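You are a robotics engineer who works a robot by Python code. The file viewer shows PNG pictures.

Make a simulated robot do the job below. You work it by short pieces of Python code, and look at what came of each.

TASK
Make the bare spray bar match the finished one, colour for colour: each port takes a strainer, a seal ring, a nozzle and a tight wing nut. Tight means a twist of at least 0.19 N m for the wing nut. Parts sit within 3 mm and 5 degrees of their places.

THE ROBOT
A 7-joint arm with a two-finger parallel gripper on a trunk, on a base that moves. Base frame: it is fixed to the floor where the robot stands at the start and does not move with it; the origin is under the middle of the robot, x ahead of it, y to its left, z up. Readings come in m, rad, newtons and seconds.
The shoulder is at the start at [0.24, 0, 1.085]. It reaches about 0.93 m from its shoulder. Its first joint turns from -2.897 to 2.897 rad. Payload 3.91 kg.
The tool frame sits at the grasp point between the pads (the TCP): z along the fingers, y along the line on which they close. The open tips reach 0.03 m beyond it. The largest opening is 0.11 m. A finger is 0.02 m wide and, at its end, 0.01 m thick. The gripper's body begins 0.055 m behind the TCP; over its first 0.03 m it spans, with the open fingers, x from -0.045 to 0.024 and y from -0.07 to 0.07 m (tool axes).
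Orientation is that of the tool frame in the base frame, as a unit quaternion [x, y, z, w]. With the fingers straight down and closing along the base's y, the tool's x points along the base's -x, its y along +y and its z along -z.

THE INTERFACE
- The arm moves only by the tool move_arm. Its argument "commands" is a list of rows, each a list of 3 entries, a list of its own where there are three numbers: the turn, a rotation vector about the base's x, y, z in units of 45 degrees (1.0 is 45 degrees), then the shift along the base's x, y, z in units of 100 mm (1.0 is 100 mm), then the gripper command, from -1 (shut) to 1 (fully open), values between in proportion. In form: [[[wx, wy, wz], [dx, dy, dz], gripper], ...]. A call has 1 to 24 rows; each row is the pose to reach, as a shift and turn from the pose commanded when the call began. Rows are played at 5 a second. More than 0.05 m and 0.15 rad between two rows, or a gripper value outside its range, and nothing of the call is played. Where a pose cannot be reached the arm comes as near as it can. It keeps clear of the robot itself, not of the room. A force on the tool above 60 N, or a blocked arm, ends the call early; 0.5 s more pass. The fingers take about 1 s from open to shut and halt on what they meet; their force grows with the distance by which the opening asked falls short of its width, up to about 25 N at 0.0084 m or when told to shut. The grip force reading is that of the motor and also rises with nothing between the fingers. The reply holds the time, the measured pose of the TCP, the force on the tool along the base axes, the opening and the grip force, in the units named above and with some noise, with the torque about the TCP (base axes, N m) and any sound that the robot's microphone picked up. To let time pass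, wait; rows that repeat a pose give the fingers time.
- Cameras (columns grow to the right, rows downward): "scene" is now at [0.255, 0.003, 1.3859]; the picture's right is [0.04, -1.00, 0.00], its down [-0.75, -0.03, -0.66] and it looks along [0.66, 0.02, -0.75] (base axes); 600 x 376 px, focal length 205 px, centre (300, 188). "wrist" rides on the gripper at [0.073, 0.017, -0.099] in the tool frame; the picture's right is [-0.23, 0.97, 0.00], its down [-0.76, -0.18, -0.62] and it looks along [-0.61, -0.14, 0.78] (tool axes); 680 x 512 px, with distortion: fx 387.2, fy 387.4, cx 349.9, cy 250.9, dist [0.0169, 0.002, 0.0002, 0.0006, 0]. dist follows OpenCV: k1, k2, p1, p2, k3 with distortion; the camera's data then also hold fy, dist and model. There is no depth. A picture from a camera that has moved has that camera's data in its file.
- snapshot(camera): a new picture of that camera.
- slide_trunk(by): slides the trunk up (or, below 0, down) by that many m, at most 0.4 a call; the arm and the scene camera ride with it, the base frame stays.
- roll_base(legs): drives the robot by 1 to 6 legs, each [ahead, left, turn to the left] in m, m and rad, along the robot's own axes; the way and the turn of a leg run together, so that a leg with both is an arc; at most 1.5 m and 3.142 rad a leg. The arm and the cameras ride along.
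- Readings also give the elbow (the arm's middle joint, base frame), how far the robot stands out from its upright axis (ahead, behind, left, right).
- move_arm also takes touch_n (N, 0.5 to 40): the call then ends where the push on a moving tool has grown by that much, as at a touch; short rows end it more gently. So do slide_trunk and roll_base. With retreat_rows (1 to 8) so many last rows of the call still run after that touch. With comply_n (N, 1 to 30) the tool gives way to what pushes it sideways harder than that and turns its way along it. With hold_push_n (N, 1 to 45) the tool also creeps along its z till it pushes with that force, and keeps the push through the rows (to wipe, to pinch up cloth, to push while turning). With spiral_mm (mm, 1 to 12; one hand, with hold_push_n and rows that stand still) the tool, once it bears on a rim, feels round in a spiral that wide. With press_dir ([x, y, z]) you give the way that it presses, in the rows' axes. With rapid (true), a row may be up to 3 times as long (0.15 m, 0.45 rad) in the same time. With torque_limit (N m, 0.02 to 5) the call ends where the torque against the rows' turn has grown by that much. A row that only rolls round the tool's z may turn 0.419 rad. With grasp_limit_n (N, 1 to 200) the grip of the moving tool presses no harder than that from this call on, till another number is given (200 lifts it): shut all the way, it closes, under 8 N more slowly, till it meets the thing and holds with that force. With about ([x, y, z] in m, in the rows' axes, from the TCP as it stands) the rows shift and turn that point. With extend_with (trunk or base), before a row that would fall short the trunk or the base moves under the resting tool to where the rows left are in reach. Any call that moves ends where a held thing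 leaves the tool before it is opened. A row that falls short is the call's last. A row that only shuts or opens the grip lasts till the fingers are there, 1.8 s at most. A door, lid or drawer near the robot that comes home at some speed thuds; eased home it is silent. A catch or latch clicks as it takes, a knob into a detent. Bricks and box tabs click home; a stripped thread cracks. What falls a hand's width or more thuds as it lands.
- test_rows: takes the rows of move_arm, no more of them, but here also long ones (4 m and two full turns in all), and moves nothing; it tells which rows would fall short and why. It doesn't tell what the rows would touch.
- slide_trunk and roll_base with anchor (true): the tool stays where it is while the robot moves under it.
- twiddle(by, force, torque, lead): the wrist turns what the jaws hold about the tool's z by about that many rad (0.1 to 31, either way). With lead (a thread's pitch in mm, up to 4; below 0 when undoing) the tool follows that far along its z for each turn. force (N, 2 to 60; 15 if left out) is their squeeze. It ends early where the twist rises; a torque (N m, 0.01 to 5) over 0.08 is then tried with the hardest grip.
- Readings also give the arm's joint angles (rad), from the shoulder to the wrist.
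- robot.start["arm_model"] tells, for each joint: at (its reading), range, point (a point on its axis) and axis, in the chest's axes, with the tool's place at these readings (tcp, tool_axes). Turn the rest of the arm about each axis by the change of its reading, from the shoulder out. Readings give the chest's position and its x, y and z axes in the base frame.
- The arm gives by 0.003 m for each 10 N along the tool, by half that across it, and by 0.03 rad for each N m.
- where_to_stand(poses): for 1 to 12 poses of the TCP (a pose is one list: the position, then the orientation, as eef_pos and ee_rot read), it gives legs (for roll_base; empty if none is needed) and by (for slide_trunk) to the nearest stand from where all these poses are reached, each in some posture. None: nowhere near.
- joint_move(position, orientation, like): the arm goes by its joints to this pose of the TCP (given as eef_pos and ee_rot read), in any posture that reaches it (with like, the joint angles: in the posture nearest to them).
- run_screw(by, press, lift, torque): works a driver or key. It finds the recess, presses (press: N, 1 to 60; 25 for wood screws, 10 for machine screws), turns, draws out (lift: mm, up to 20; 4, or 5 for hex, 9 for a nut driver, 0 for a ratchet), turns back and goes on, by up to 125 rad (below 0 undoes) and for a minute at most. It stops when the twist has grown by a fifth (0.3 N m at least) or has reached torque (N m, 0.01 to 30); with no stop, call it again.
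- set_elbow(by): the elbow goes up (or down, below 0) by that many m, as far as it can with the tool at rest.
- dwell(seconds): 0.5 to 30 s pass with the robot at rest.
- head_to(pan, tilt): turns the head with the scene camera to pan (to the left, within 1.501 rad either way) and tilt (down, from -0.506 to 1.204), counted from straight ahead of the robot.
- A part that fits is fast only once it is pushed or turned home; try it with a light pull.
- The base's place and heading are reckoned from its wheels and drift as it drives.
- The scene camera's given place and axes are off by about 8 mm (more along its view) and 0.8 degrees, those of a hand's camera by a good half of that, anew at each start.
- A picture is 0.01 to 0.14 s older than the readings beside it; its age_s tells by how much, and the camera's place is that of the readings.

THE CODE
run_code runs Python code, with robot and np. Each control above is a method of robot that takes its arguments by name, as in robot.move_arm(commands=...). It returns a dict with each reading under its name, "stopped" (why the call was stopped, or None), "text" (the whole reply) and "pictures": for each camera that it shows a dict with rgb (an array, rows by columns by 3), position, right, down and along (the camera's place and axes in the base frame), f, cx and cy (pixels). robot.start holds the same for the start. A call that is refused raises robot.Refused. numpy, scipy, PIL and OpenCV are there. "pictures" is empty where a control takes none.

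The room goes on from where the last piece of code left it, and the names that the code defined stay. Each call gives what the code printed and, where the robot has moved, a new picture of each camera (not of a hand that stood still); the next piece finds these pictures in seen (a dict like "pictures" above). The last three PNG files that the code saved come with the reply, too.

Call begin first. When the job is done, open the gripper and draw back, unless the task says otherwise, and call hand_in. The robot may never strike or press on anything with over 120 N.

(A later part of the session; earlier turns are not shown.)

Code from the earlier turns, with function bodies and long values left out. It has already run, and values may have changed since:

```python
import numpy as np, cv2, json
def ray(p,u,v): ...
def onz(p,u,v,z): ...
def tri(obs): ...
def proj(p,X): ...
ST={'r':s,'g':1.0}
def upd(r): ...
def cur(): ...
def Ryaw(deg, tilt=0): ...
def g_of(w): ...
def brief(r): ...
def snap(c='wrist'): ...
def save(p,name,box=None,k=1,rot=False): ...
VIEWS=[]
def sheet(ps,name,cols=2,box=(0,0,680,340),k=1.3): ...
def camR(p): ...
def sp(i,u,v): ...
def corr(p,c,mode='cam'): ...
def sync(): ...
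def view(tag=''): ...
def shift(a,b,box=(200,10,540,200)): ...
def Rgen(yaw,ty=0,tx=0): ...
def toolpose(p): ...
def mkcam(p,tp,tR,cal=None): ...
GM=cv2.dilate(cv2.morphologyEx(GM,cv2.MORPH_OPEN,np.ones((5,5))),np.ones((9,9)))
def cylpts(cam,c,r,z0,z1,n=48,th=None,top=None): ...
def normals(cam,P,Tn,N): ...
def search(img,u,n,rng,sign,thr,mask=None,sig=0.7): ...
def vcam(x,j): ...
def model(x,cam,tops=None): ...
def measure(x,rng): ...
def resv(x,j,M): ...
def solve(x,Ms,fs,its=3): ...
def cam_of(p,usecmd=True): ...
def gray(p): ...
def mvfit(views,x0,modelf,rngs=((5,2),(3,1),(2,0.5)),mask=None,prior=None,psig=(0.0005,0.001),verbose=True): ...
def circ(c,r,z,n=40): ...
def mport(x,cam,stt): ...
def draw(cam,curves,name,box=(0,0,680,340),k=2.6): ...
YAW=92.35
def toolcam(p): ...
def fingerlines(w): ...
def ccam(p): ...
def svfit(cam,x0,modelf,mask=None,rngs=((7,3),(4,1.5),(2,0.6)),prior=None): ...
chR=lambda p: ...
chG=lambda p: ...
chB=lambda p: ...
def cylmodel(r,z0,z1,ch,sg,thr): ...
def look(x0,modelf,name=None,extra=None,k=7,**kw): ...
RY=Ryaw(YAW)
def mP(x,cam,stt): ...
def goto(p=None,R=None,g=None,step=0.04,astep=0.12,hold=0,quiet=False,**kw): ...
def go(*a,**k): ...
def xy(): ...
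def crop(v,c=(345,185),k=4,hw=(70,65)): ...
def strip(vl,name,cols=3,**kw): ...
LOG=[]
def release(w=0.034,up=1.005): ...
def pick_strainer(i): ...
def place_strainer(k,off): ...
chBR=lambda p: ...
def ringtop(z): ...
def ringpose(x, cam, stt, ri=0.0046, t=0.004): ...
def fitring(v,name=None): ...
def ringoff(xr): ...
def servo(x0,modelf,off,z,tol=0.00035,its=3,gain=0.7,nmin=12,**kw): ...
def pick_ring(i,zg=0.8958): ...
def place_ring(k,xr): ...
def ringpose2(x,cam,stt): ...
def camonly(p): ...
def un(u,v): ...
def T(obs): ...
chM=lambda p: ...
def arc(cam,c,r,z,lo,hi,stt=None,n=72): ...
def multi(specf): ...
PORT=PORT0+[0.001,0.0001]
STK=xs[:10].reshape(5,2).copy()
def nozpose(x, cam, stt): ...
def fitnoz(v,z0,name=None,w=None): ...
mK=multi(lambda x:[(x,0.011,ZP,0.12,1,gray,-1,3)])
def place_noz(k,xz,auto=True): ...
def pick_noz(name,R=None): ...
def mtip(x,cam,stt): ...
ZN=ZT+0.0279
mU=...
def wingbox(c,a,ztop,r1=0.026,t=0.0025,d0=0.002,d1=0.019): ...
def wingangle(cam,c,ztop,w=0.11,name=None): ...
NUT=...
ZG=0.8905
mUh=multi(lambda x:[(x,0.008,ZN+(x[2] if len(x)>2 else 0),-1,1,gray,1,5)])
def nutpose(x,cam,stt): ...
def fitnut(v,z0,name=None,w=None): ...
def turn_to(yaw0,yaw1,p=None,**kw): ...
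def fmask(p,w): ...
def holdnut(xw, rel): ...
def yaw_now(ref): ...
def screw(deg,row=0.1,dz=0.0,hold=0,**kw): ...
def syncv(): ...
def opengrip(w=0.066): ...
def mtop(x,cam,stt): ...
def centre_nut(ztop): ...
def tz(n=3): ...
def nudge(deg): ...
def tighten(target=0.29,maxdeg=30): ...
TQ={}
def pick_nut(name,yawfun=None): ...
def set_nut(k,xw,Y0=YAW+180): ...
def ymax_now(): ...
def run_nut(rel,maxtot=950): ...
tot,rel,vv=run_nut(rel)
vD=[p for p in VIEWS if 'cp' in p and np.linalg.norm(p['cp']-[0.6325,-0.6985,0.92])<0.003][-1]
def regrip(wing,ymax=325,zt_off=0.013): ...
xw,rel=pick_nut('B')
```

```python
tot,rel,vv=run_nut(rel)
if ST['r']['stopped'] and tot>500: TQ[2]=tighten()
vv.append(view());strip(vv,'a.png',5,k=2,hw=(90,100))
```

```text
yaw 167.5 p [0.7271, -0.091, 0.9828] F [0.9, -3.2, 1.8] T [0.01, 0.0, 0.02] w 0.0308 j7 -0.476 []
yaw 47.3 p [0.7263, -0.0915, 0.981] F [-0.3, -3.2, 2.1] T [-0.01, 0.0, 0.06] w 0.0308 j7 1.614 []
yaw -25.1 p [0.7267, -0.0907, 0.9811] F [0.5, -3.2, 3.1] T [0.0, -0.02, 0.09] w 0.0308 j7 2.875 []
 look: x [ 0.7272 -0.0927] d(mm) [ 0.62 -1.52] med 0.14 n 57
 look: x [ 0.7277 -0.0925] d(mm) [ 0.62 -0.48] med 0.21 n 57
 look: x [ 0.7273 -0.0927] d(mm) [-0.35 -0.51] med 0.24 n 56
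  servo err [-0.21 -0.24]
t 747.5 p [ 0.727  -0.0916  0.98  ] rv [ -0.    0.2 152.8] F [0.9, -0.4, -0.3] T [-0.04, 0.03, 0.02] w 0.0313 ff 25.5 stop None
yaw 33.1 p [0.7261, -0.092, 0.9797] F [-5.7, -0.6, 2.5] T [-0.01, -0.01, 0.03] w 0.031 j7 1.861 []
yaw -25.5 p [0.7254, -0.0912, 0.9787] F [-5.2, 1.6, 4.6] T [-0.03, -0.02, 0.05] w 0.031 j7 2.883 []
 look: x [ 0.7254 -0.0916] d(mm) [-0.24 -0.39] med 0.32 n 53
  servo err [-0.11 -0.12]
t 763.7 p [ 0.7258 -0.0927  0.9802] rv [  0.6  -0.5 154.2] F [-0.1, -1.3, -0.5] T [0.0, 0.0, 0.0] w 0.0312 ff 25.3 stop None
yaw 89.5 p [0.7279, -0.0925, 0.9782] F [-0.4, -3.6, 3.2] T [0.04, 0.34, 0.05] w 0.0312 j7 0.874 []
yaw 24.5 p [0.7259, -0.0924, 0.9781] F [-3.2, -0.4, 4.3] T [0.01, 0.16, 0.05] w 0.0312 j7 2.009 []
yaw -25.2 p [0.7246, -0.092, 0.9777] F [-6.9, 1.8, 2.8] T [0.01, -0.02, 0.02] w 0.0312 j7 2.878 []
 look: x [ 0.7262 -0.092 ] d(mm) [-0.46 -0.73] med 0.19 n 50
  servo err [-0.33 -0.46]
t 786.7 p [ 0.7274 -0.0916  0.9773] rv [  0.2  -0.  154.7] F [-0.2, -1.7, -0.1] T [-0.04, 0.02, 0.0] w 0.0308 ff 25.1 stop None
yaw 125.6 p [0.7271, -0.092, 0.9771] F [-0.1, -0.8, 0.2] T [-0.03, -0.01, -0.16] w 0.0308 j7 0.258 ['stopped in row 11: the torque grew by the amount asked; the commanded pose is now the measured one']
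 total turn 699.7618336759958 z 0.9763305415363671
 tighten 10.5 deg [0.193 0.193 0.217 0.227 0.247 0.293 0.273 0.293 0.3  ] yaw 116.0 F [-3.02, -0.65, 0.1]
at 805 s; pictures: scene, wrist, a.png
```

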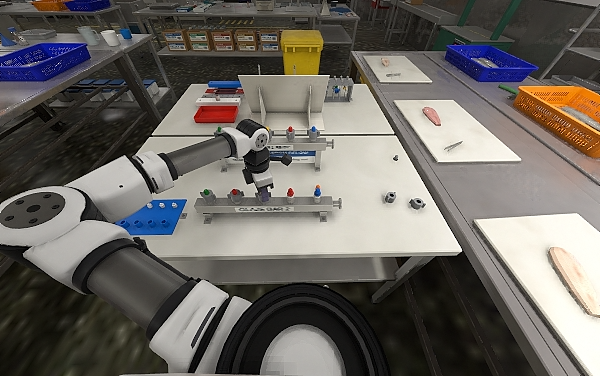

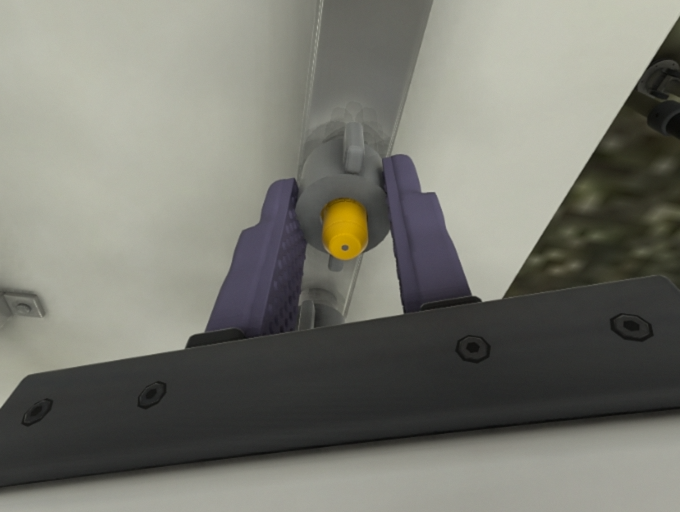

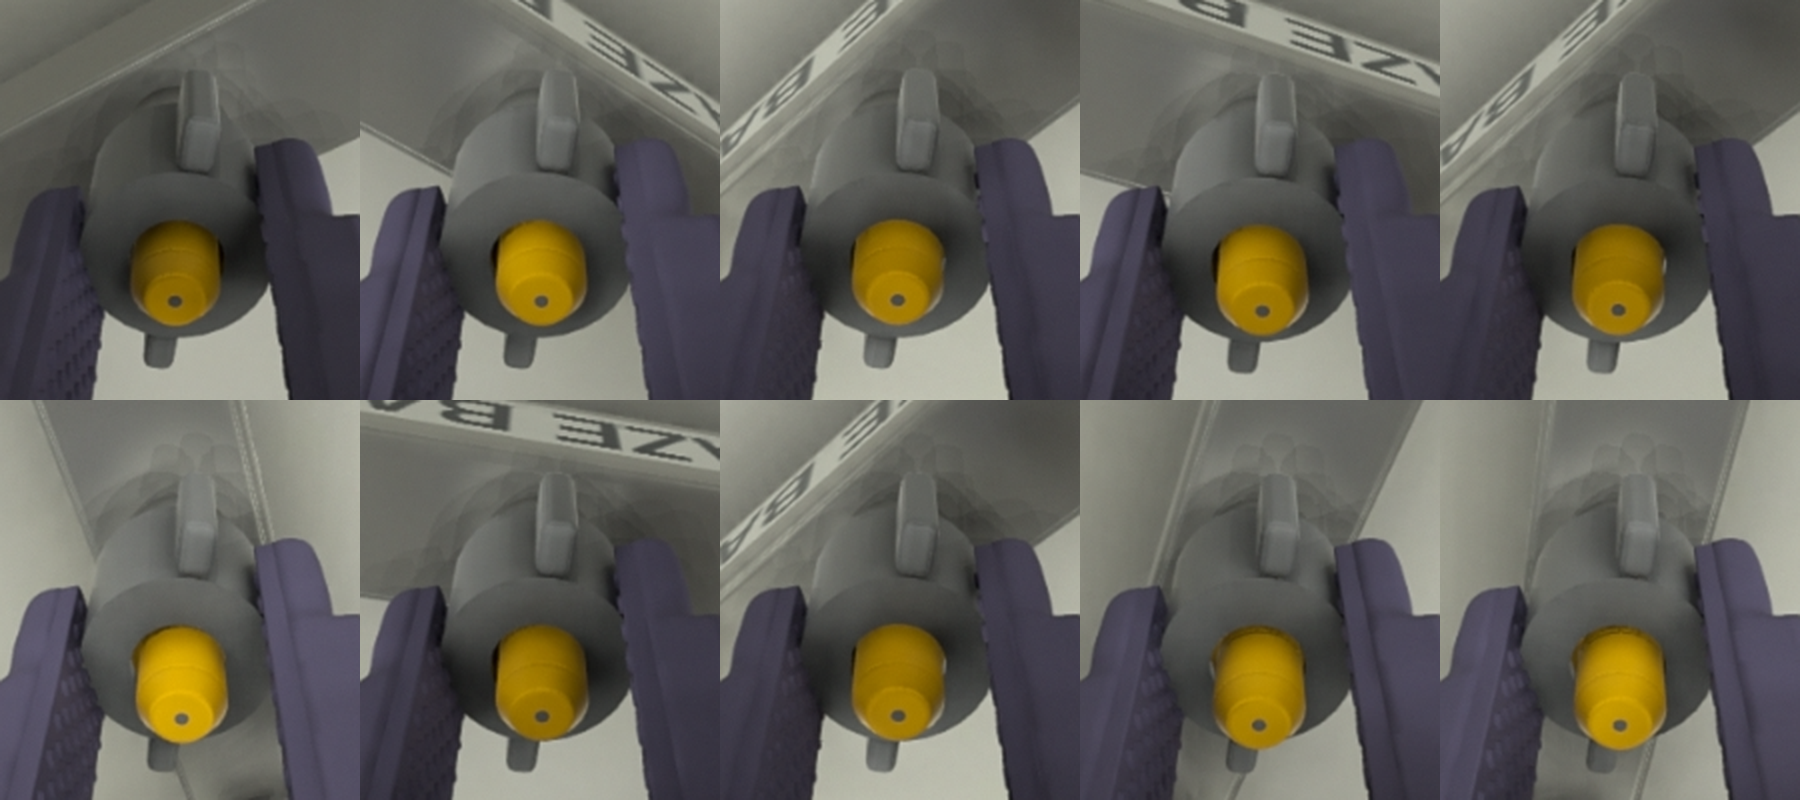

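```python
v=opengrip(0.06);go([*xy(),1.06],step=0.015)
xw,rel=pick_nut('C')
r=set_nut(3,xw,YAW+185)
strip(LOG[-4:],'a.png',4,k=2,hw=(90,100))
```

```text
look: x [ 0.7983 -0.5625] d(mm) [ 0.32 -1.54] med 0.19 n 72
 wing 131.0 grip yaw 109.0
 look: x [ 0.7982 -0.5633] d(mm) [-0.14 -0.76] med 0.25 n 87
 look: x [ 0.7981 -0.5637] d(mm) [-0.09 -0.38] med 0.46 n 72
  servo err [ 0.19 -0.28]
t 817.4 p [ 0.7966 -0.5635  0.8896] rv [ -0.   -0.  109.1] F [0.7, -0.2, 0.0] T [-0.02, 0.0, -0.01] w 0.031 ff 25.1 stop None
 nut in hand [ 0.28  0.44 12.5 ] [ 0.  -0.6] med 0.24 n 108
 nut in hand [-0.65  0.17 13.32] [-0.3  1.1] med 0.15 n 78
 j [-1.122, 1.939, 1.534, 1.991, 1.218, 1.459, -2.555]
 look: x [ 0.7312 -0.1819] d(mm) [ 2.15 -0.38] med 0.06 n 33
 look: x [ 0.7309 -0.1817] d(mm) [ 0.06 -0.24] med 0.09 n 34
  servo err [-0.31  0.14]
t 833.2 p [ 0.7315 -0.1802  1.0001] rv [  0.1   0.4 -82.9] F [-0.3, 0.1, -0.1] T [0.01, 0.02, 0.0] w 0.031 ff 25.6 stop None
t 837.3 p [ 0.7287 -0.1801  0.9824] rv [  0.1   0.4 -82.9] F [-0.5, 0.1, 0.2] T [0.0, -0.04, 0.0] w 0.031 ff 24.8 stop touch
at 837 s; pictures: scene, wrist, w.png, a.png
```

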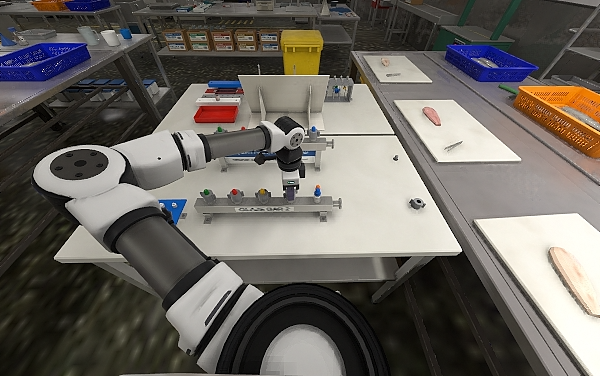

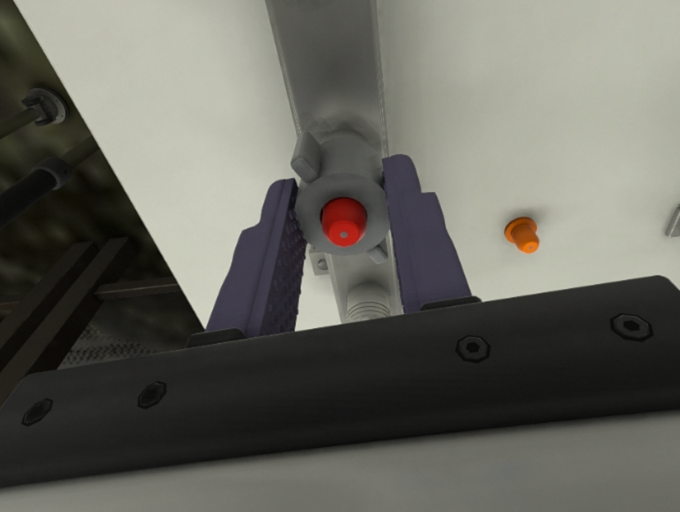

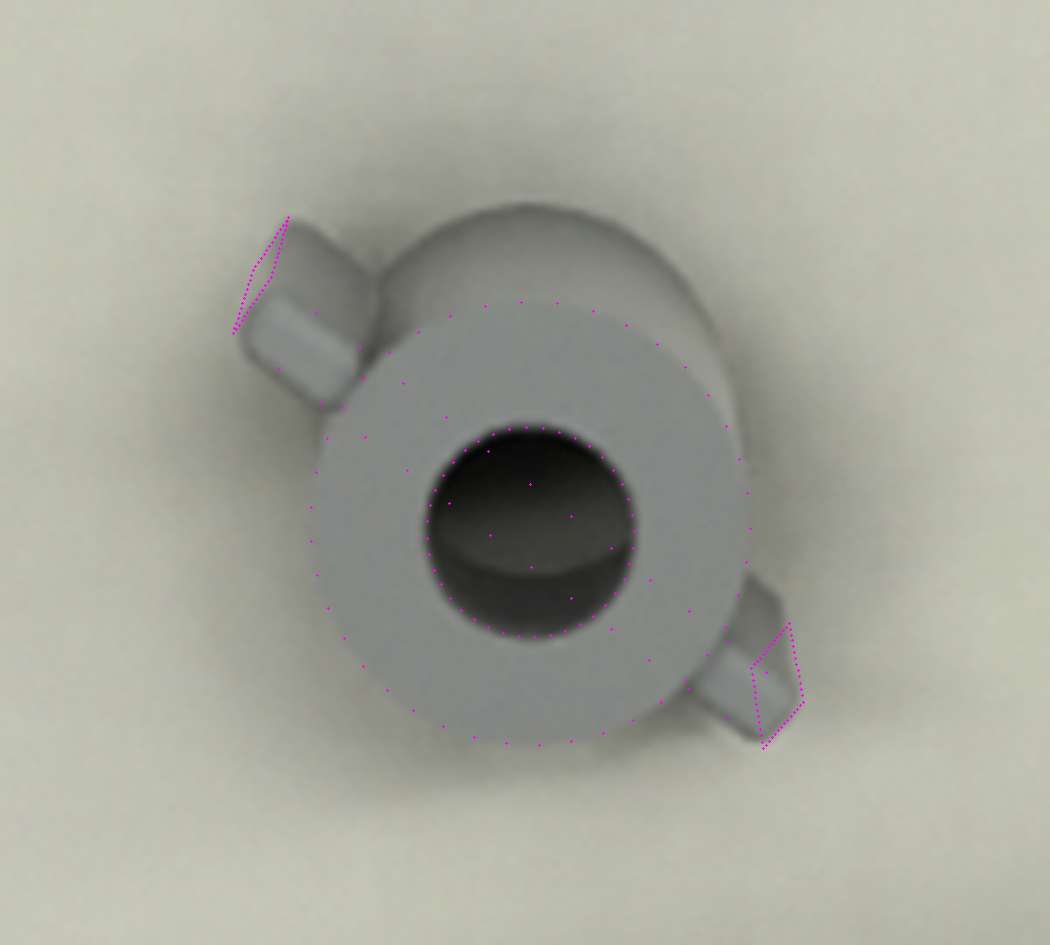

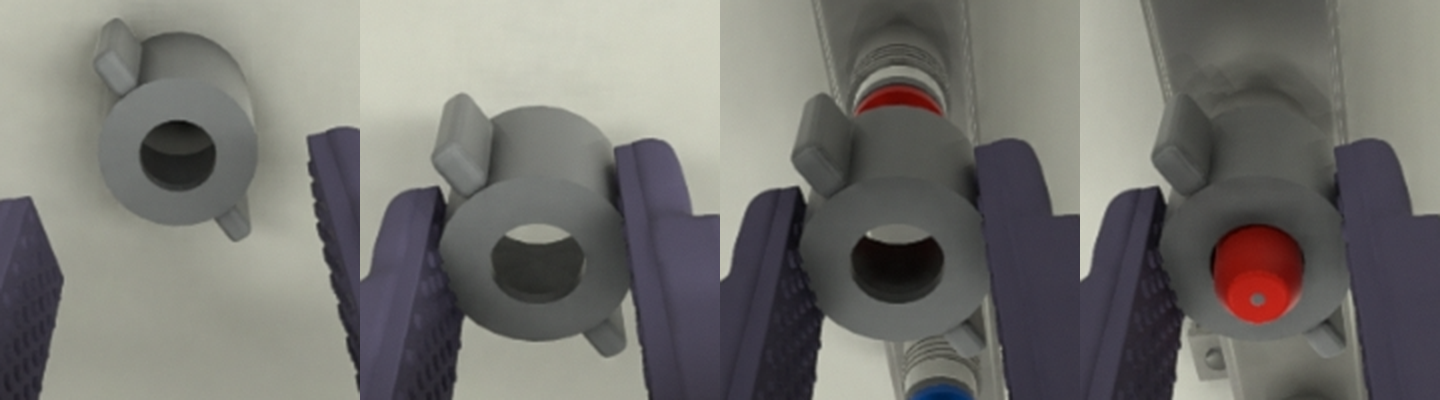

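```python
tot,rel,vv=run_nut(rel)
if ST['r']['stopped'] and tot>500: TQ[3]=tighten()
vv.append(view());strip(vv,'a.png',5,k=2,hw=(90,100))
```

```text
yaw 157.4 p [0.7302, -0.1817, 0.9819] F [0.7, -1.9, 3.0] T [0.03, 0.01, 0.02] w 0.031 j7 -0.522 []
yaw 37.3 p [0.729, -0.1814, 0.9803] F [-1.3, -3.0, 2.6] T [0.06, -0.03, 0.07] w 0.031 j7 1.567 []
yaw -38.1 p [0.7304, -0.1822, 0.9797] F [-3.3, -0.2, 2.8] T [-0.01, -0.02, 0.03] w 0.031 j7 2.878 []
 look: x [ 0.7295 -0.1828] d(mm) [ 0.11 -0.93] med 0.09 n 59
 look: x [ 0.7295 -0.1832] d(mm) [ 0.1  -0.94] med 0.10 n 59
 look: x [ 0.7296 -0.1826] d(mm) [0.12 0.18] med 0.06 n 59
  servo err [0.1  0.47]
t 860.9 p [ 0.7304 -0.1819  0.9789] rv [   0.    -0.2 -176.1] F [-0.2, 2.3, 0.0] T [0.06, 0.0, 0.02] w 0.0312 ff 25.5 stop None
yaw 64.0 p [0.7294, -0.1824, 0.9783] F [-2.7, -0.1, 4.6] T [0.02, 0.03, 0.0] w 0.0313 j7 1.103 []
yaw -37.7 p [0.7294, -0.1807, 0.9776] F [-3.7, -0.1, 4.5] T [-0.03, 0.0, 0.02] w 0.031 j7 2.871 []
 look: x [ 0.729  -0.1815] d(mm) [-0.79 -0.08] med 0.15 n 56
 look: x [ 0.7286 -0.1813] d(mm) [-0.78 -0.05] med 0.15 n 56
 look: x [ 0.7292 -0.1811] d(mm) [0.23 0.02] med 0.19 n 56
  servo err [0.41 0.26]
t 880.3 p [ 0.7301 -0.1813  0.9766] rv [ -0.   -0.8 142.3] F [1.4, 1.0, -0.3] T [0.03, -0.03, 0.02] w 0.0307 ff 25.3 stop None
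yaw 77.3 p [0.7295, -0.1819, 0.9762] F [0.5, -0.1, 2.6] T [-0.05, 0.02, 0.03] w 0.0307 j7 0.874 []
yaw 11.9 p [0.7298, -0.182, 0.9757] F [1.1, 0.3, 2.7] T [0.01, 0.01, 0.03] w 0.0307 j7 2.011 []
yaw -22.5 p [0.7309, -0.1805, 0.975] F [0.8, 1.1, -0.3] T [0.04, 0.01, -0.13] w 0.0307 j7 2.609 ['stopped in row 13: the torque grew by the amount asked; the commanded pose is now the measured one']
 total turn 701.8339418553079 z 0.9759259451992185
 tighten 8.0 deg [0.21  0.233 0.233 0.247 0.257 0.297 0.267] yaw -29.5 F [0.16, -0.74, -0.17]
at 904 s; pictures: scene, wrist, a.png
```

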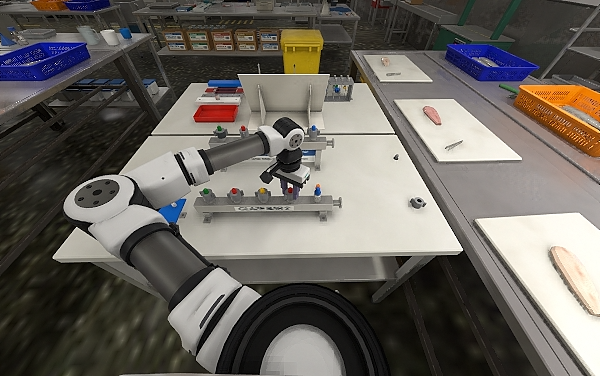

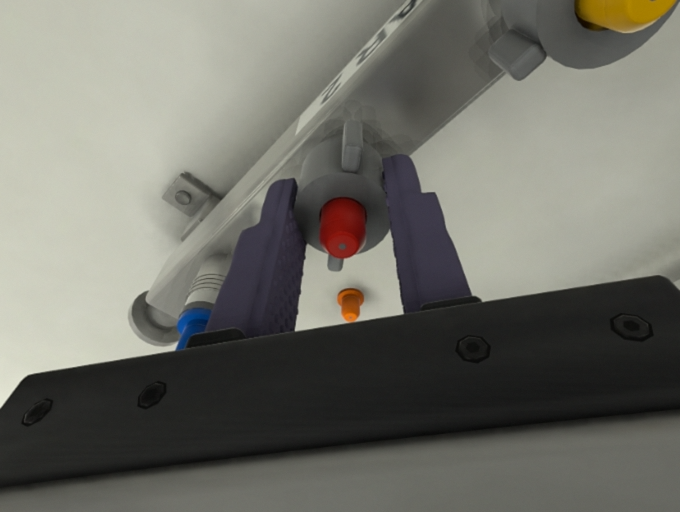

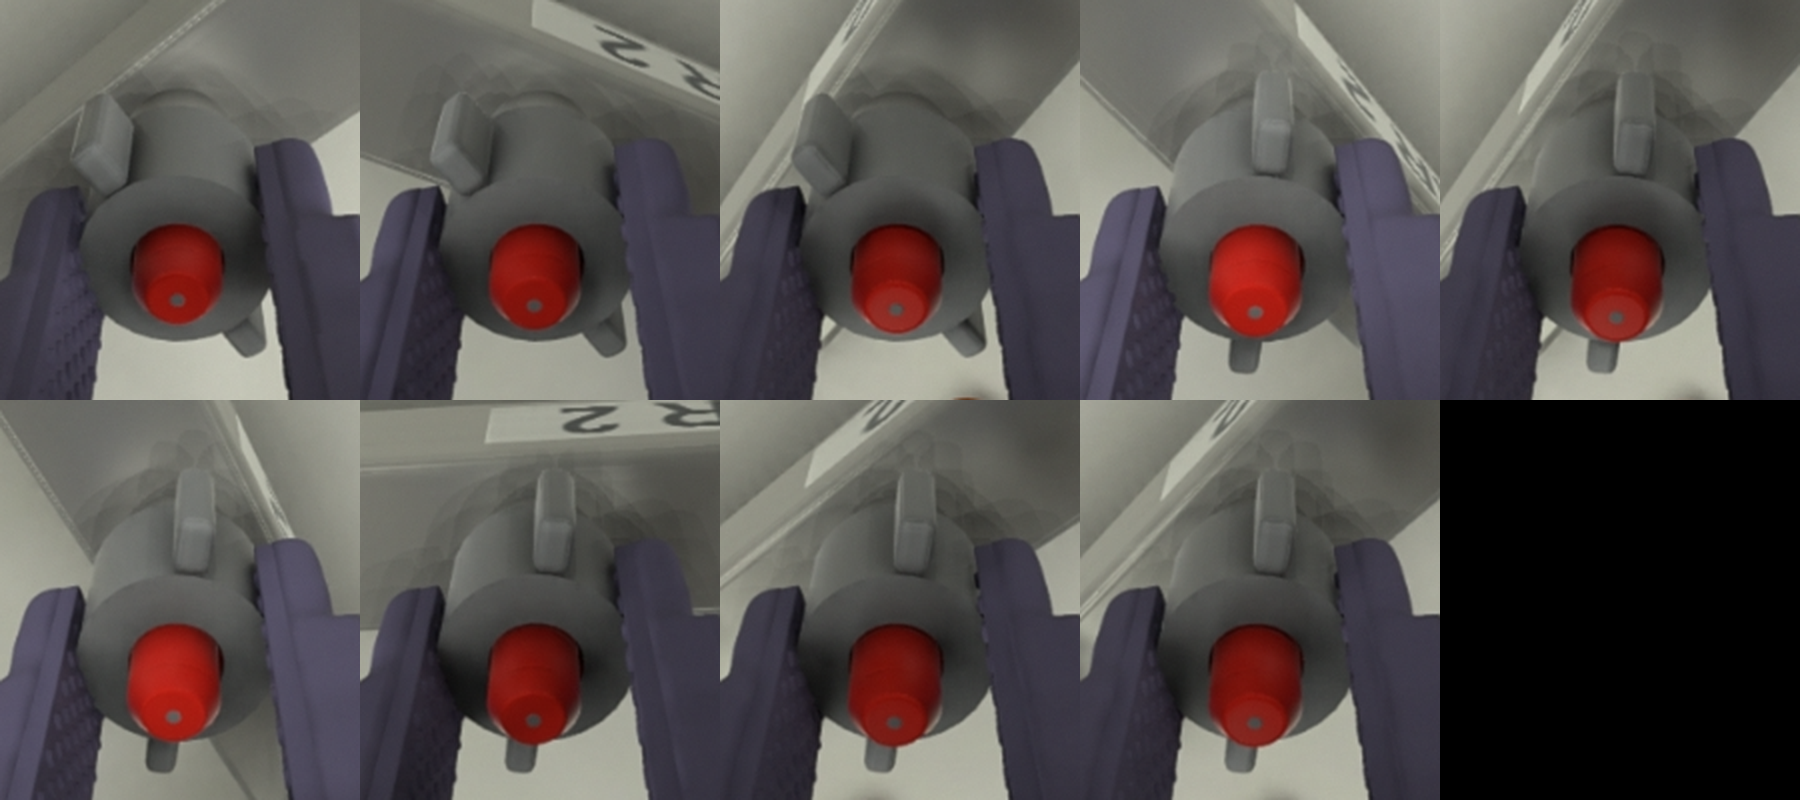

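```python
v=opengrip(0.06);go([*xy(),1.06],step=0.015)
xw,rel=pick_nut('D')
r=set_nut(4,xw,YAW+172)
strip(LOG[-4:],'a.png',4,k=2,hw=(90,100))
```

```text
look: x [ 0.7702 -0.6551] d(mm) [ 0.26 -0.57] med 0.17 n 81
 wing 64.0 grip yaw 86.0
 look: x [ 0.7691 -0.6541] d(mm) [-1.09  0.93] med 0.27 n 94
 look: x [ 0.7696 -0.6546] d(mm) [ 0.55 -0.44] med 0.39 n 72
 look: x [ 0.7691 -0.655 ] d(mm) [-0.55 -0.54] med 0.36 n 72
 look: x [ 0.769  -0.6554] d(mm) [-0.5  -0.54] med 0.37 n 72
  servo err [-0.2  -0.57]
t 920.7 p [ 0.7689 -0.6545  0.889 ] rv [ 0.1  0.  86.1] F [0.0, 0.1, 0.1] T [-0.02, 0.03, 0.02] w 0.031 ff 24.8 stop None
 nut in hand [-0.3   0.41 13.  ] [ 0.2 -0.3] med 0.23 n 110
 nut in hand [-0.72  0.17 13.44] [-0.4  0.1] med 0.24 n 81
 j [-0.911, 1.899, 1.504, 1.974, 1.241, 1.504, -2.539]
 look: x [ 0.7334 -0.2709] d(mm) [ 1.15 -0.31] med 0.10 n 32
 look: x [ 0.7332 -0.271 ] d(mm) [-0.51 -0.44] med 0.06 n 15
  servo err [-0.2  -0.08]
t 936.9 p [ 0.734  -0.2713  0.9997] rv [ -0.1   0.3 -95.6] F [-0.1, 0.1, -0.8] T [0.03, 0.0, -0.05] w 0.031 ff 25.2 stop None
t 940.9 p [ 0.7333 -0.2716  0.9819] rv [ -0.3   0.1 -95.6] F [-1.0, -0.5, -0.1] T [0.0, -0.01, -0.01] w 0.031 ff 24.8 stop touch
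at 941 s; pictures: scene, wrist, w.png, a.png
```

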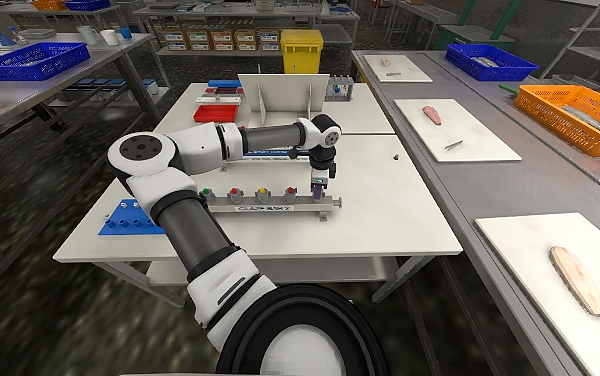

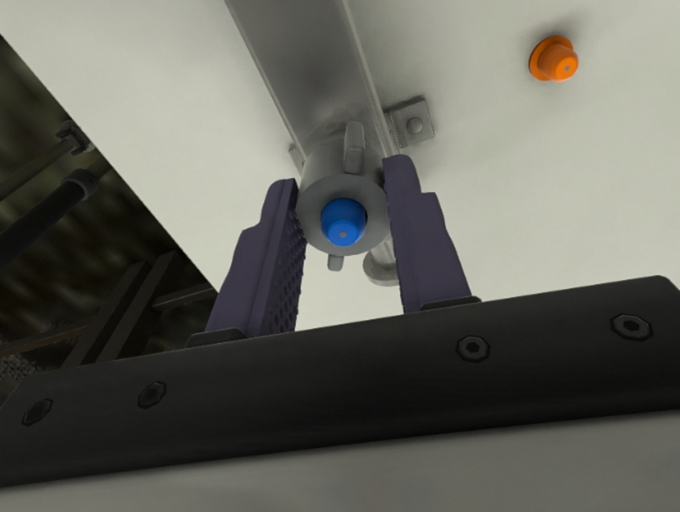

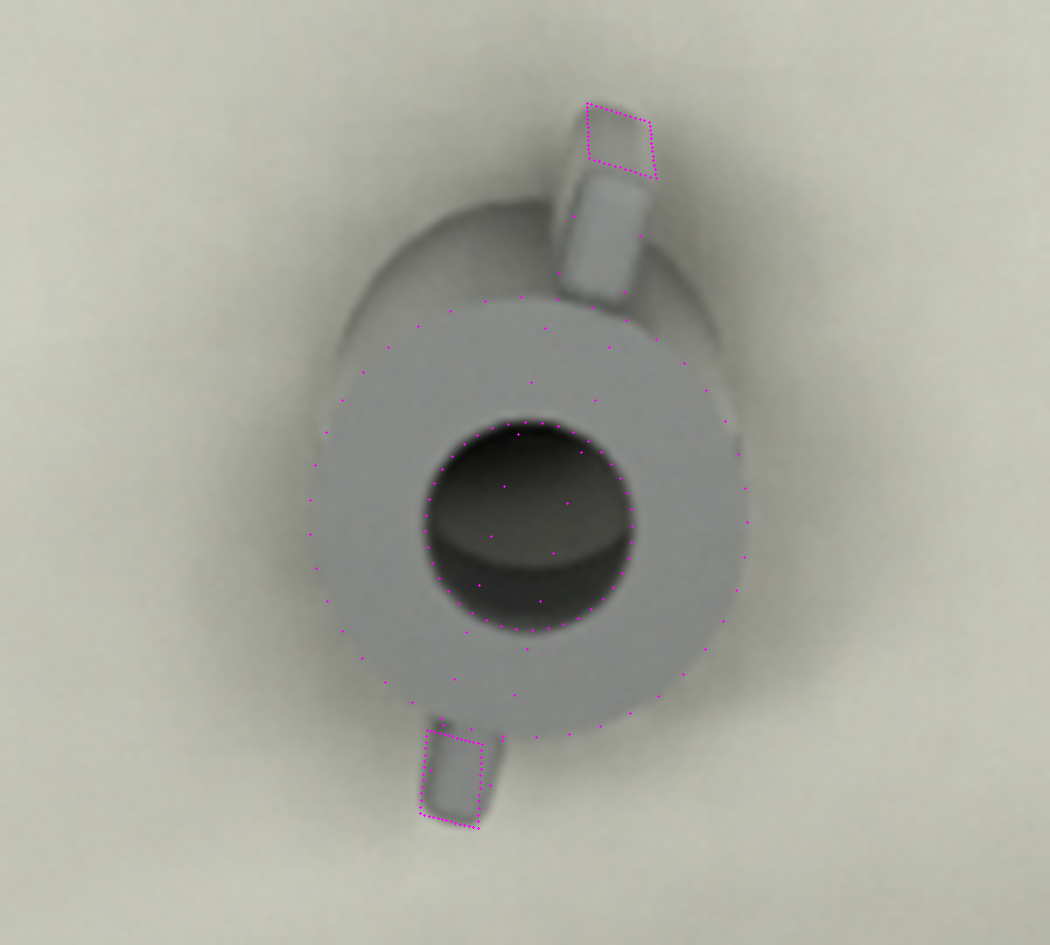

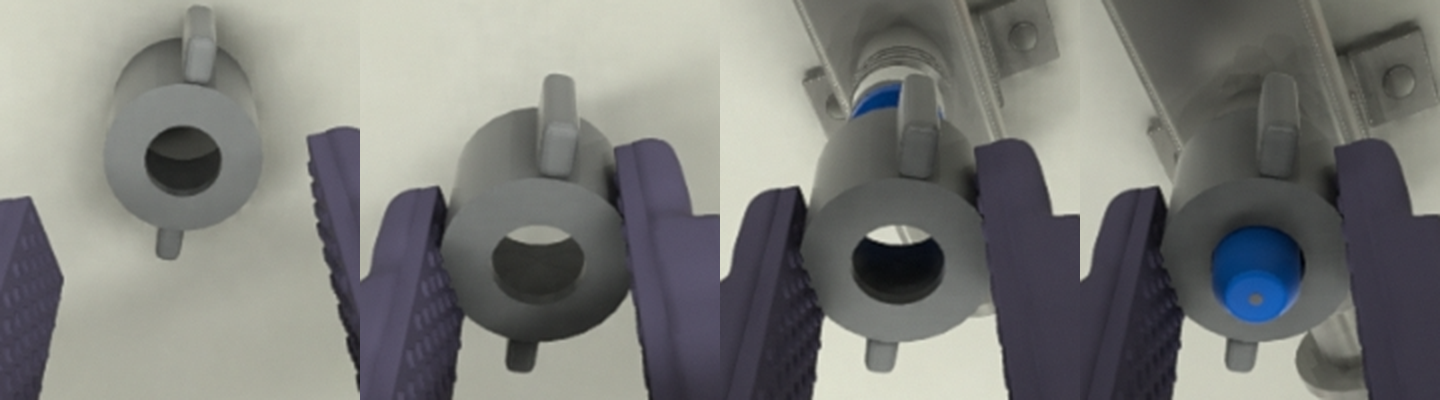

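```python
tot,rel,vv=run_nut(rel)
if ST['r']['stopped'] and tot>500: TQ[4]=tighten()
vv.append(view());strip(vv,'a.png',5,k=2,hw=(90,100));print(TQ)
```

```text
yaw 144.4 p [0.734, -0.2722, 0.9814] F [3.6, -4.4, 2.3] T [0.05, 0.06, 0.06] w 0.031 j7 -0.49 []
yaw 24.5 p [0.7333, -0.2717, 0.9804] F [-2.0, -2.7, 4.7] T [0.0, 0.02, 0.07] w 0.031 j7 1.592 []
yaw -49.2 p [0.7322, -0.2701, 0.9798] F [-2.9, 0.0, 1.5] T [0.01, 0.0, 0.04] w 0.031 j7 2.875 []
 look: x [ 0.733 -0.273] d(mm) [-0.36 -1.88] med 0.14 n 55
 look: x [ 0.733  -0.2731] d(mm) [-0.34 -0.81] med 0.17 n 55
 look: x [ 0.7329 -0.2736] d(mm) [-0.36 -0.88] med 0.21 n 55
  servo err [-0.12 -0.69]
t 963.0 p [ 0.7339 -0.2727  0.9808] rv [  0.3  -0.1 128.5] F [-0.5, -0.8, 0.1] T [0.0, 0.0, 0.02] w 0.0314 ff 25.1 stop None
yaw 8.8 p [0.7321, -0.2718, 0.9793] F [-2.7, -0.1, 2.6] T [-0.03, 0.0, 0.03] w 0.0313 j7 1.868 []
yaw -49.5 p [0.7335, -0.2702, 0.9793] F [-0.1, 2.3, 3.4] T [0.01, 0.03, 0.03] w 0.031 j7 2.882 []
 look: x [ 0.7335 -0.2723] d(mm) [ 0.2  -0.25] med 0.10 n 57
  servo err [ 0.43 -0.05]
t 978.5 p [ 0.7332 -0.2718  0.9799] rv [ -0.   -0.3 130.8] F [1.1, 0.6, 0.1] T [0.04, -0.03, 0.06] w 0.031 ff 25.1 stop None
yaw 65.8 p [0.7333, -0.2709, 0.9778] F [-0.1, 0.6, 1.8] T [0.02, -0.01, 0.06] w 0.031 j7 0.88 []
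yaw 0.8 p [0.7325, -0.272, 0.977] F [0.0, 0.5, 2.7] T [0.05, -0.02, 0.02] w 0.031 j7 2.009 []
yaw -49.1 p [0.7326, -0.2718, 0.9766] F [0.1, 2.6, 2.8] T [-0.02, -0.01, 0.04] w 0.031 j7 2.876 []
 look: x [ 0.7327 -0.2711] d(mm) [ 0.1  -0.06] med 0.16 n 55
  servo err [0.32 0.14]
t 1001.2 p [ 0.7339 -0.2714  0.9752] rv [  0.3   0.1 130.6] F [1.5, 1.1, -0.1] T [0.01, -0.02, 0.01] w 0.0312 ff 25.1 stop None
yaw 102.3 p [0.7329, -0.271, 0.9773] F [0.7, 1.0, 0.7] T [-0.02, -0.01, -0.11] w 0.0312 j7 0.25 ['stopped in row 11: the torque grew by the amount asked; the commanded pose is now the measured one']
 total turn 700.0096743009535 z 0.9768840956264003
 tighten 9.5 deg [0.197 0.203 0.213 0.21  0.263 0.25  0.293 0.277] yaw 93.4 F [-0.02, 0.22, 2.71]
{0: np.float64(0.26666666666666666), 1: np.float64(0.2833333333333334), 2: np.float64(0.30000000000000004), 3: np.float64(0.26666666666666666), 4: np.float64(0.27666666666666667)}
at 1016 s; pictures: scene, wrist, a.png
```

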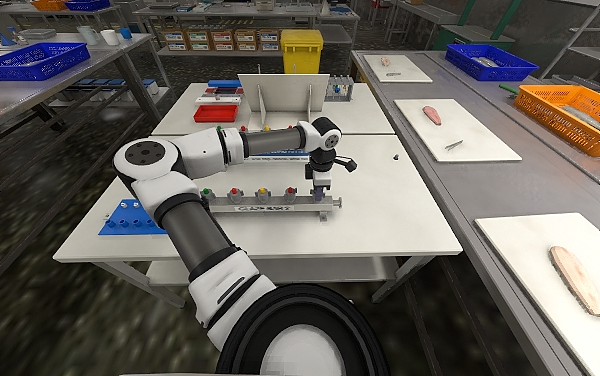

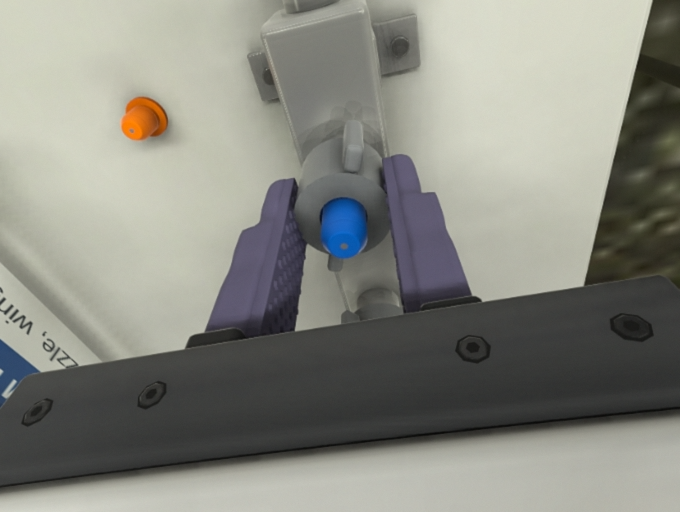

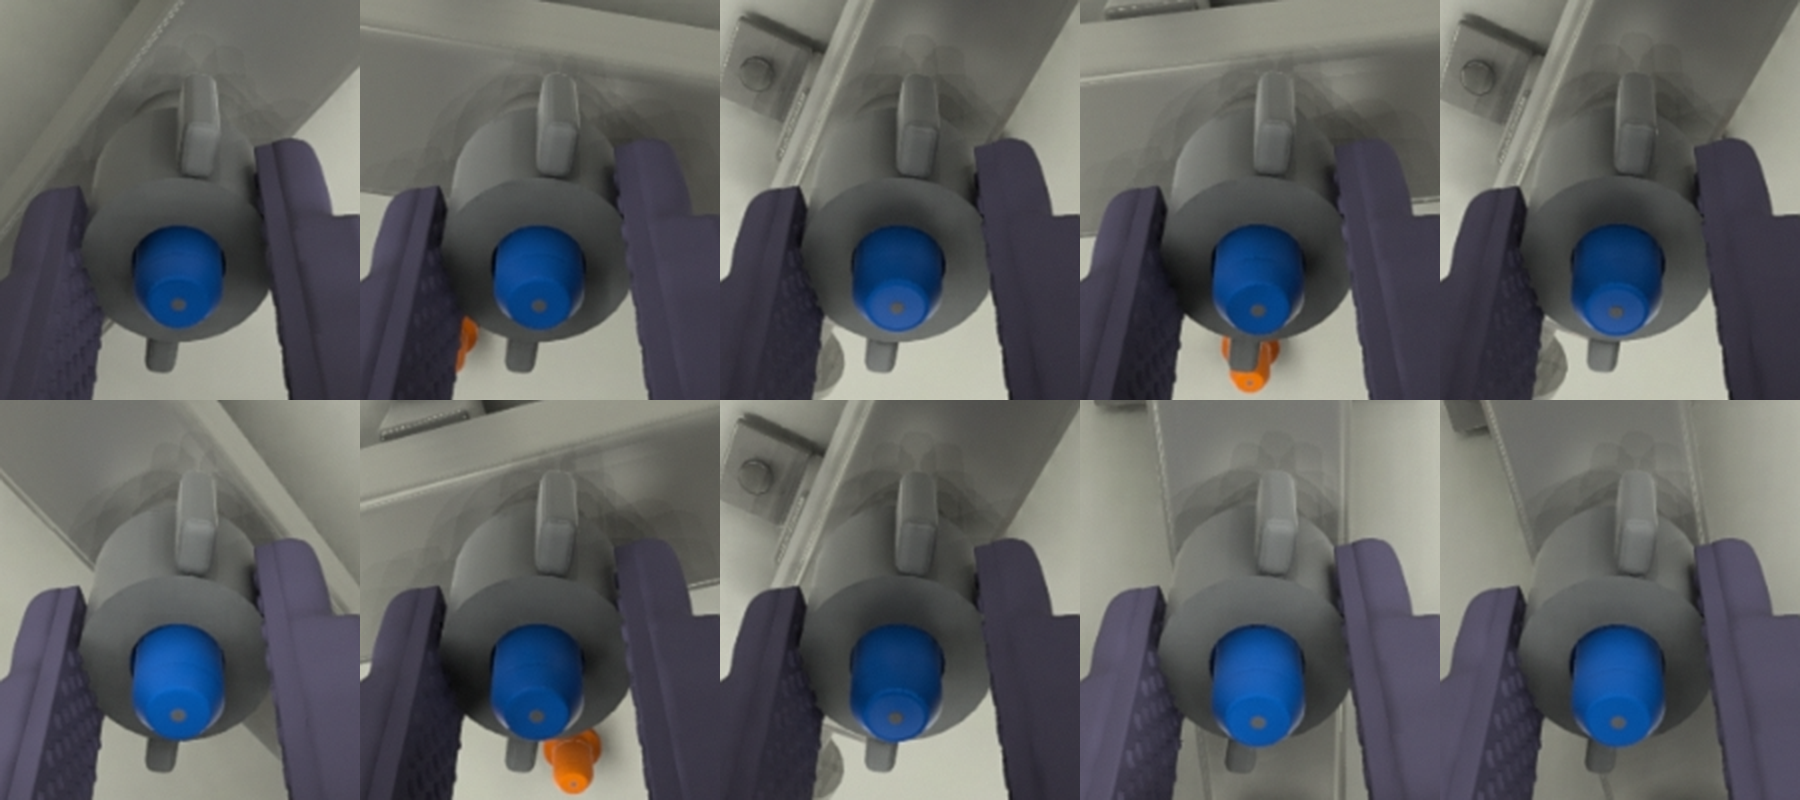

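```python
v=opengrip(0.06);go([*xy(),1.07],step=0.015);go(g=1)
vf=[]
for (x_,y_,z_,yaw,ty) in [(0.73,-0.24,1.06,190,0),(0.73,-0.10,1.06,190,0),(0.72,0.04,1.06,190,0),(0.72,0.04,1.06,100,0),(0.70,0.04,1.06,12,-12),(0.70,-0.10,1.06,12,-12),(0.71,-0.23,1.06,12,-12)]:
    r=go([x_,y_,z_],Rgen(yaw,ty),hold=3);vf.append(view('fin'))
xt2,ct2=mvfit(vf,np.c_[STK,np.full(5,0.979)].ravel(),mtip,mask=GM,rngs=((4,2),(3,1),(2,.5)));print('tips',xt2.reshape(5,3))
f=multi(lambda x:[a for i in range(5) for a in[(x[3*i:3*i+2],0.0169,x[3*i+2],-0.75,-0.1,gray,0,2),(x[3*i:3*i+2],0.0081,x[3*i+2],0.3,1,chM,1,4)]])
xn2,cn2=mvfit(vf,np.c_[PORT,np.full(5,0.9635)].ravel(),f,mask=GM,rngs=((3,1.5),(2,1),(2,.5)));print('nuts',xn2.reshape(5,3));print(PORT)
go([0.72,-0.10,1.22],Rgen(12,-12));go([0.86,-0.08,1.22],Rgen(12,-12),hold=3);ref2=view()
sheet([vf[4],vf[6],vf[1],ref2],'a.png')
save(ref2,'b.png',(0,0,680,380),2.5,True)
```

```text
med 0.185 n 292
tips [[ 0.7185  0.0882  0.9791]
 [ 0.7218 -0.0016  0.979 ]
 [ 0.7253 -0.0914  0.9791]
 [ 0.7297 -0.1821  0.9787]
 [ 0.7328 -0.2715  0.9787]]
med 0.092 n 942
nuts [[ 0.7189  0.0883  0.9636]
 [ 0.7225 -0.0016  0.9635]
 [ 0.726  -0.0917  0.9634]
 [ 0.7295 -0.1817  0.9632]
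 [ 0.733  -0.2717  0.9632]]
[[ 0.7182  0.0885]
 [ 0.7219 -0.0015]
 [ 0.7257 -0.0914]
 [ 0.7293 -0.1814]
 [ 0.733  -0.2713]]
at 1040 s; pictures: scene, wrist, a.png, b.png
```

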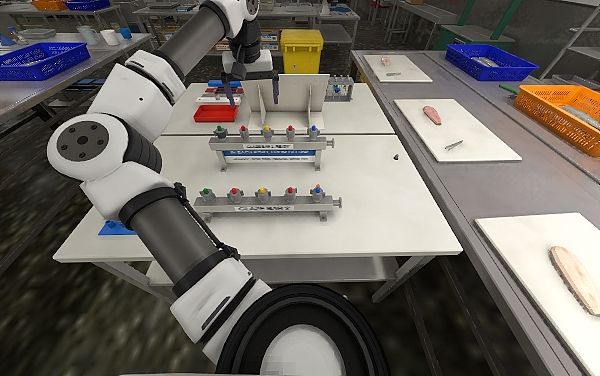

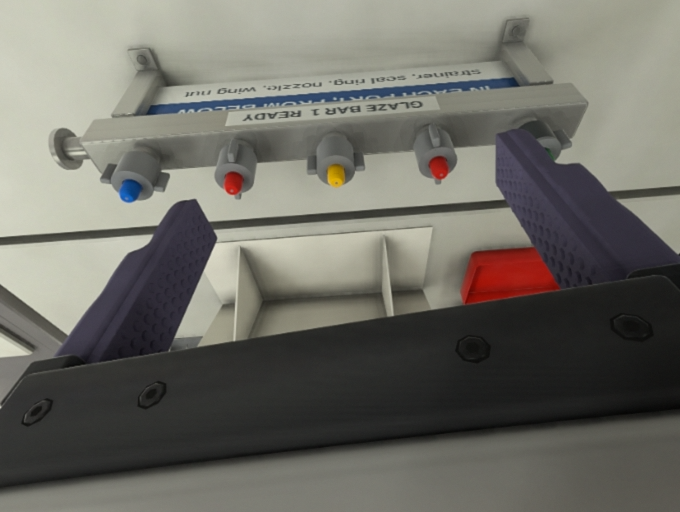

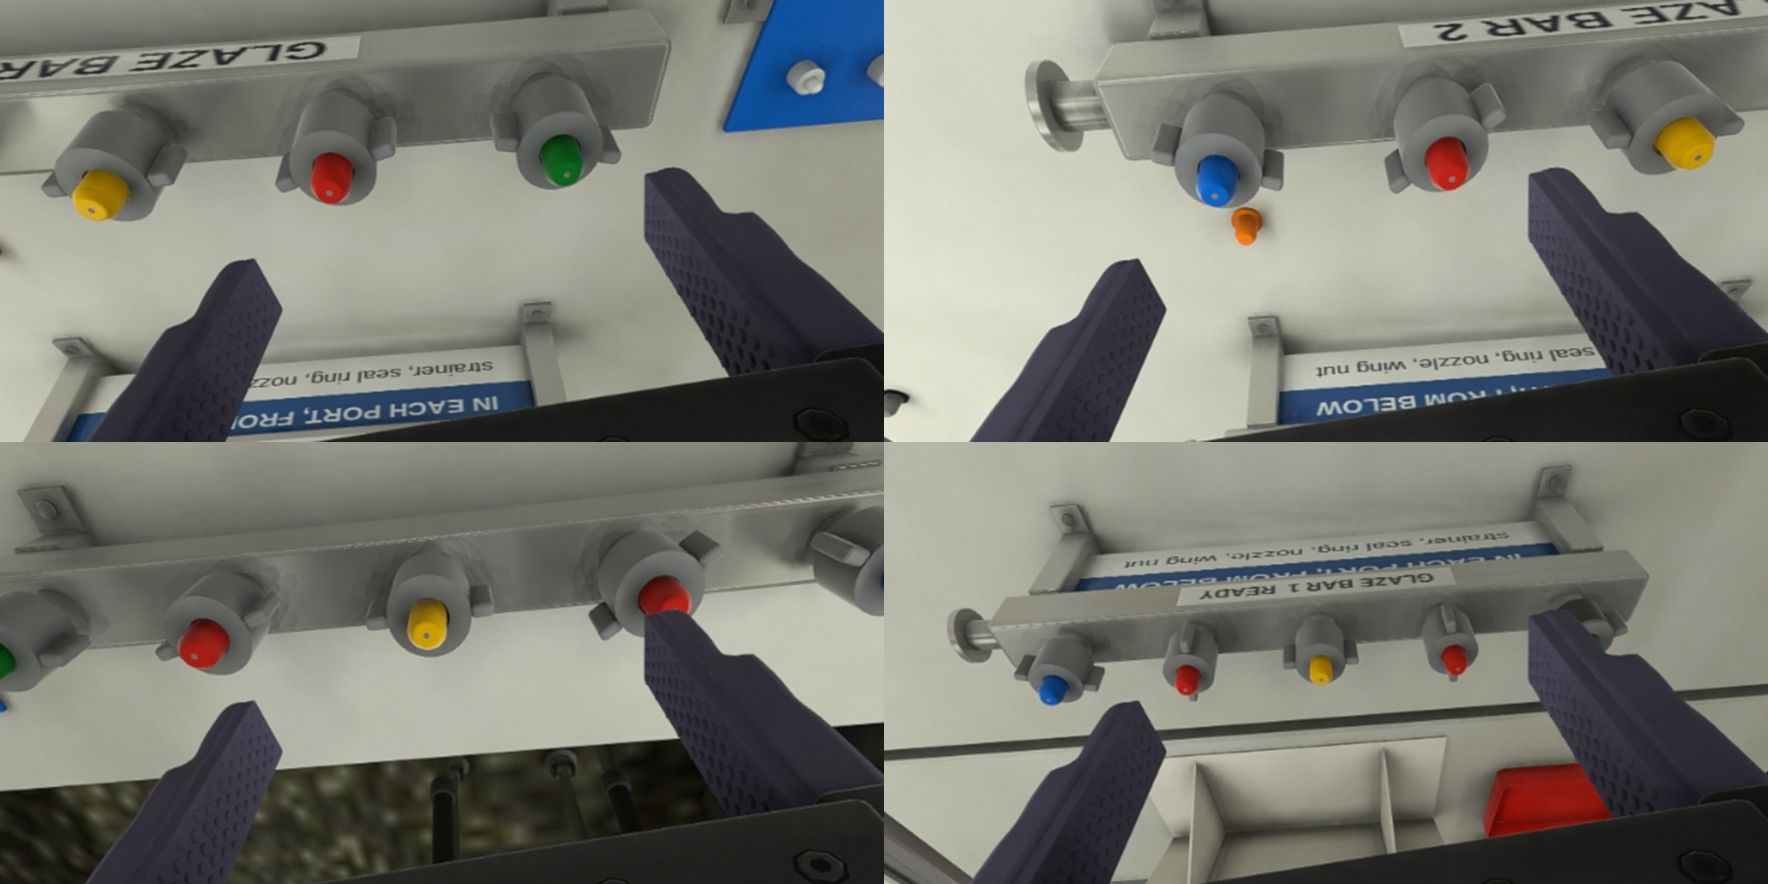

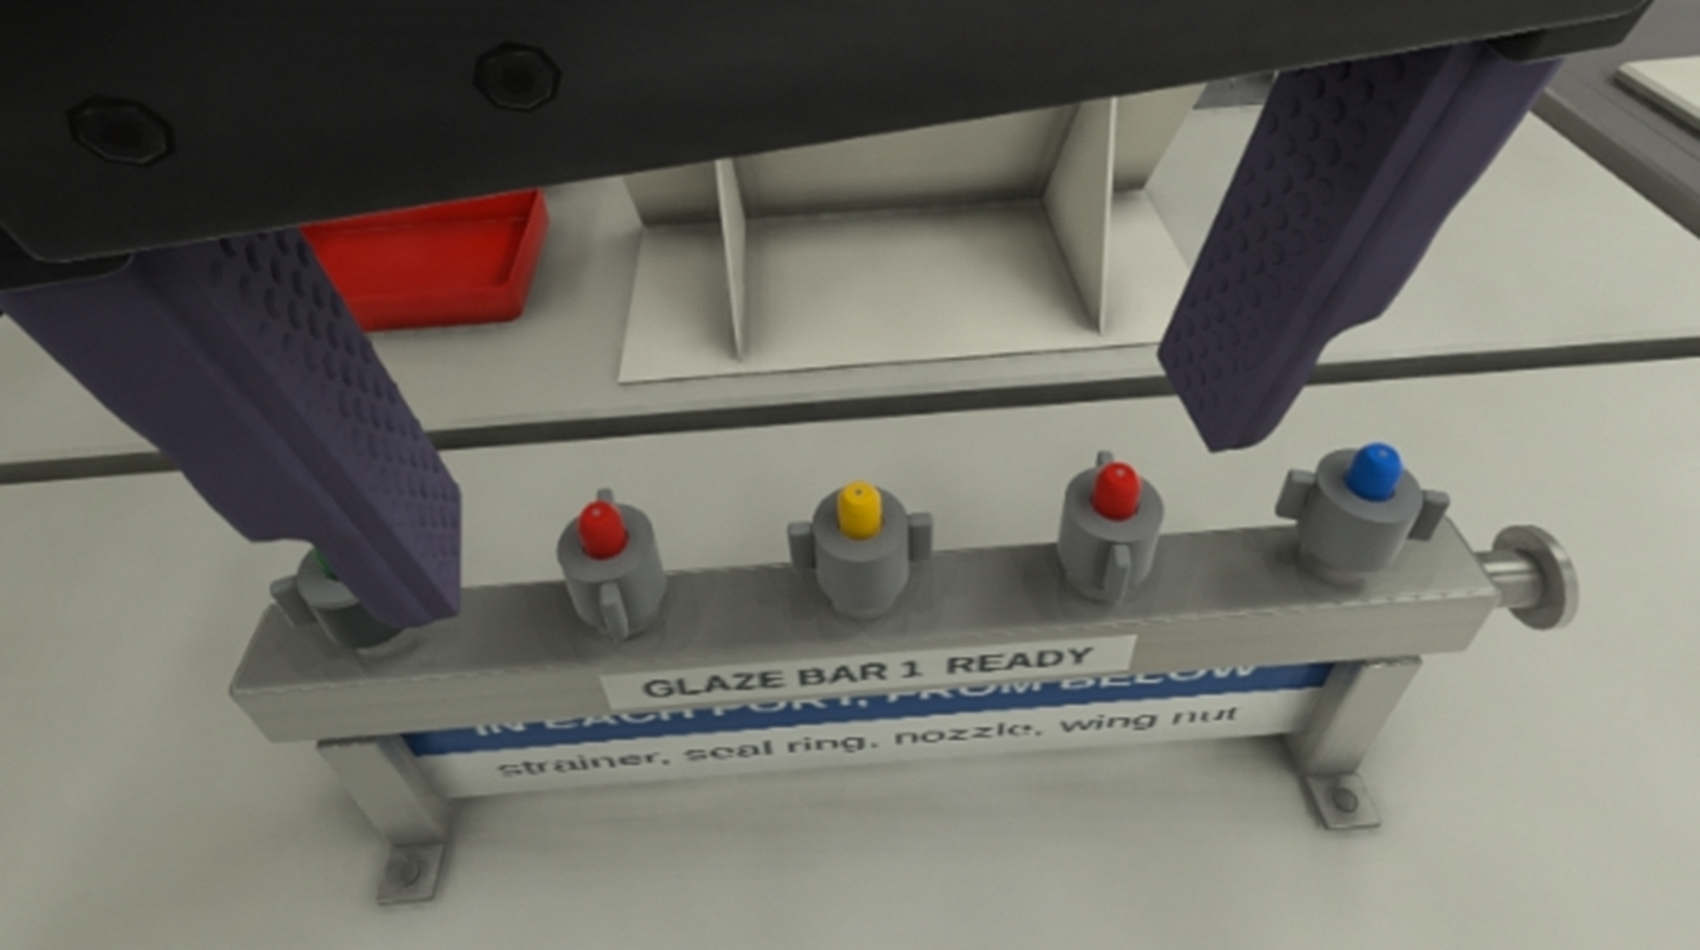

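```python
go([0.70,-0.08,1.20],Ryaw(12));go([0.55,0.15,1.15],Ryaw(30),hold=2);brief(ST['r'])
p=snap('scene');save(p,'a.png',(170,100,470,260),6)
```

```text
t 1043.2 p [0.5508 0.1492 1.1498] rv [-0.1 -0.1 29.8] F [0.3, -0.3, -1.1] T [-0.01, 0.02, -0.03] w 0.1104 ff 0.0 stop None
at 1043 s; pictures: scene, wrist, a.png
```

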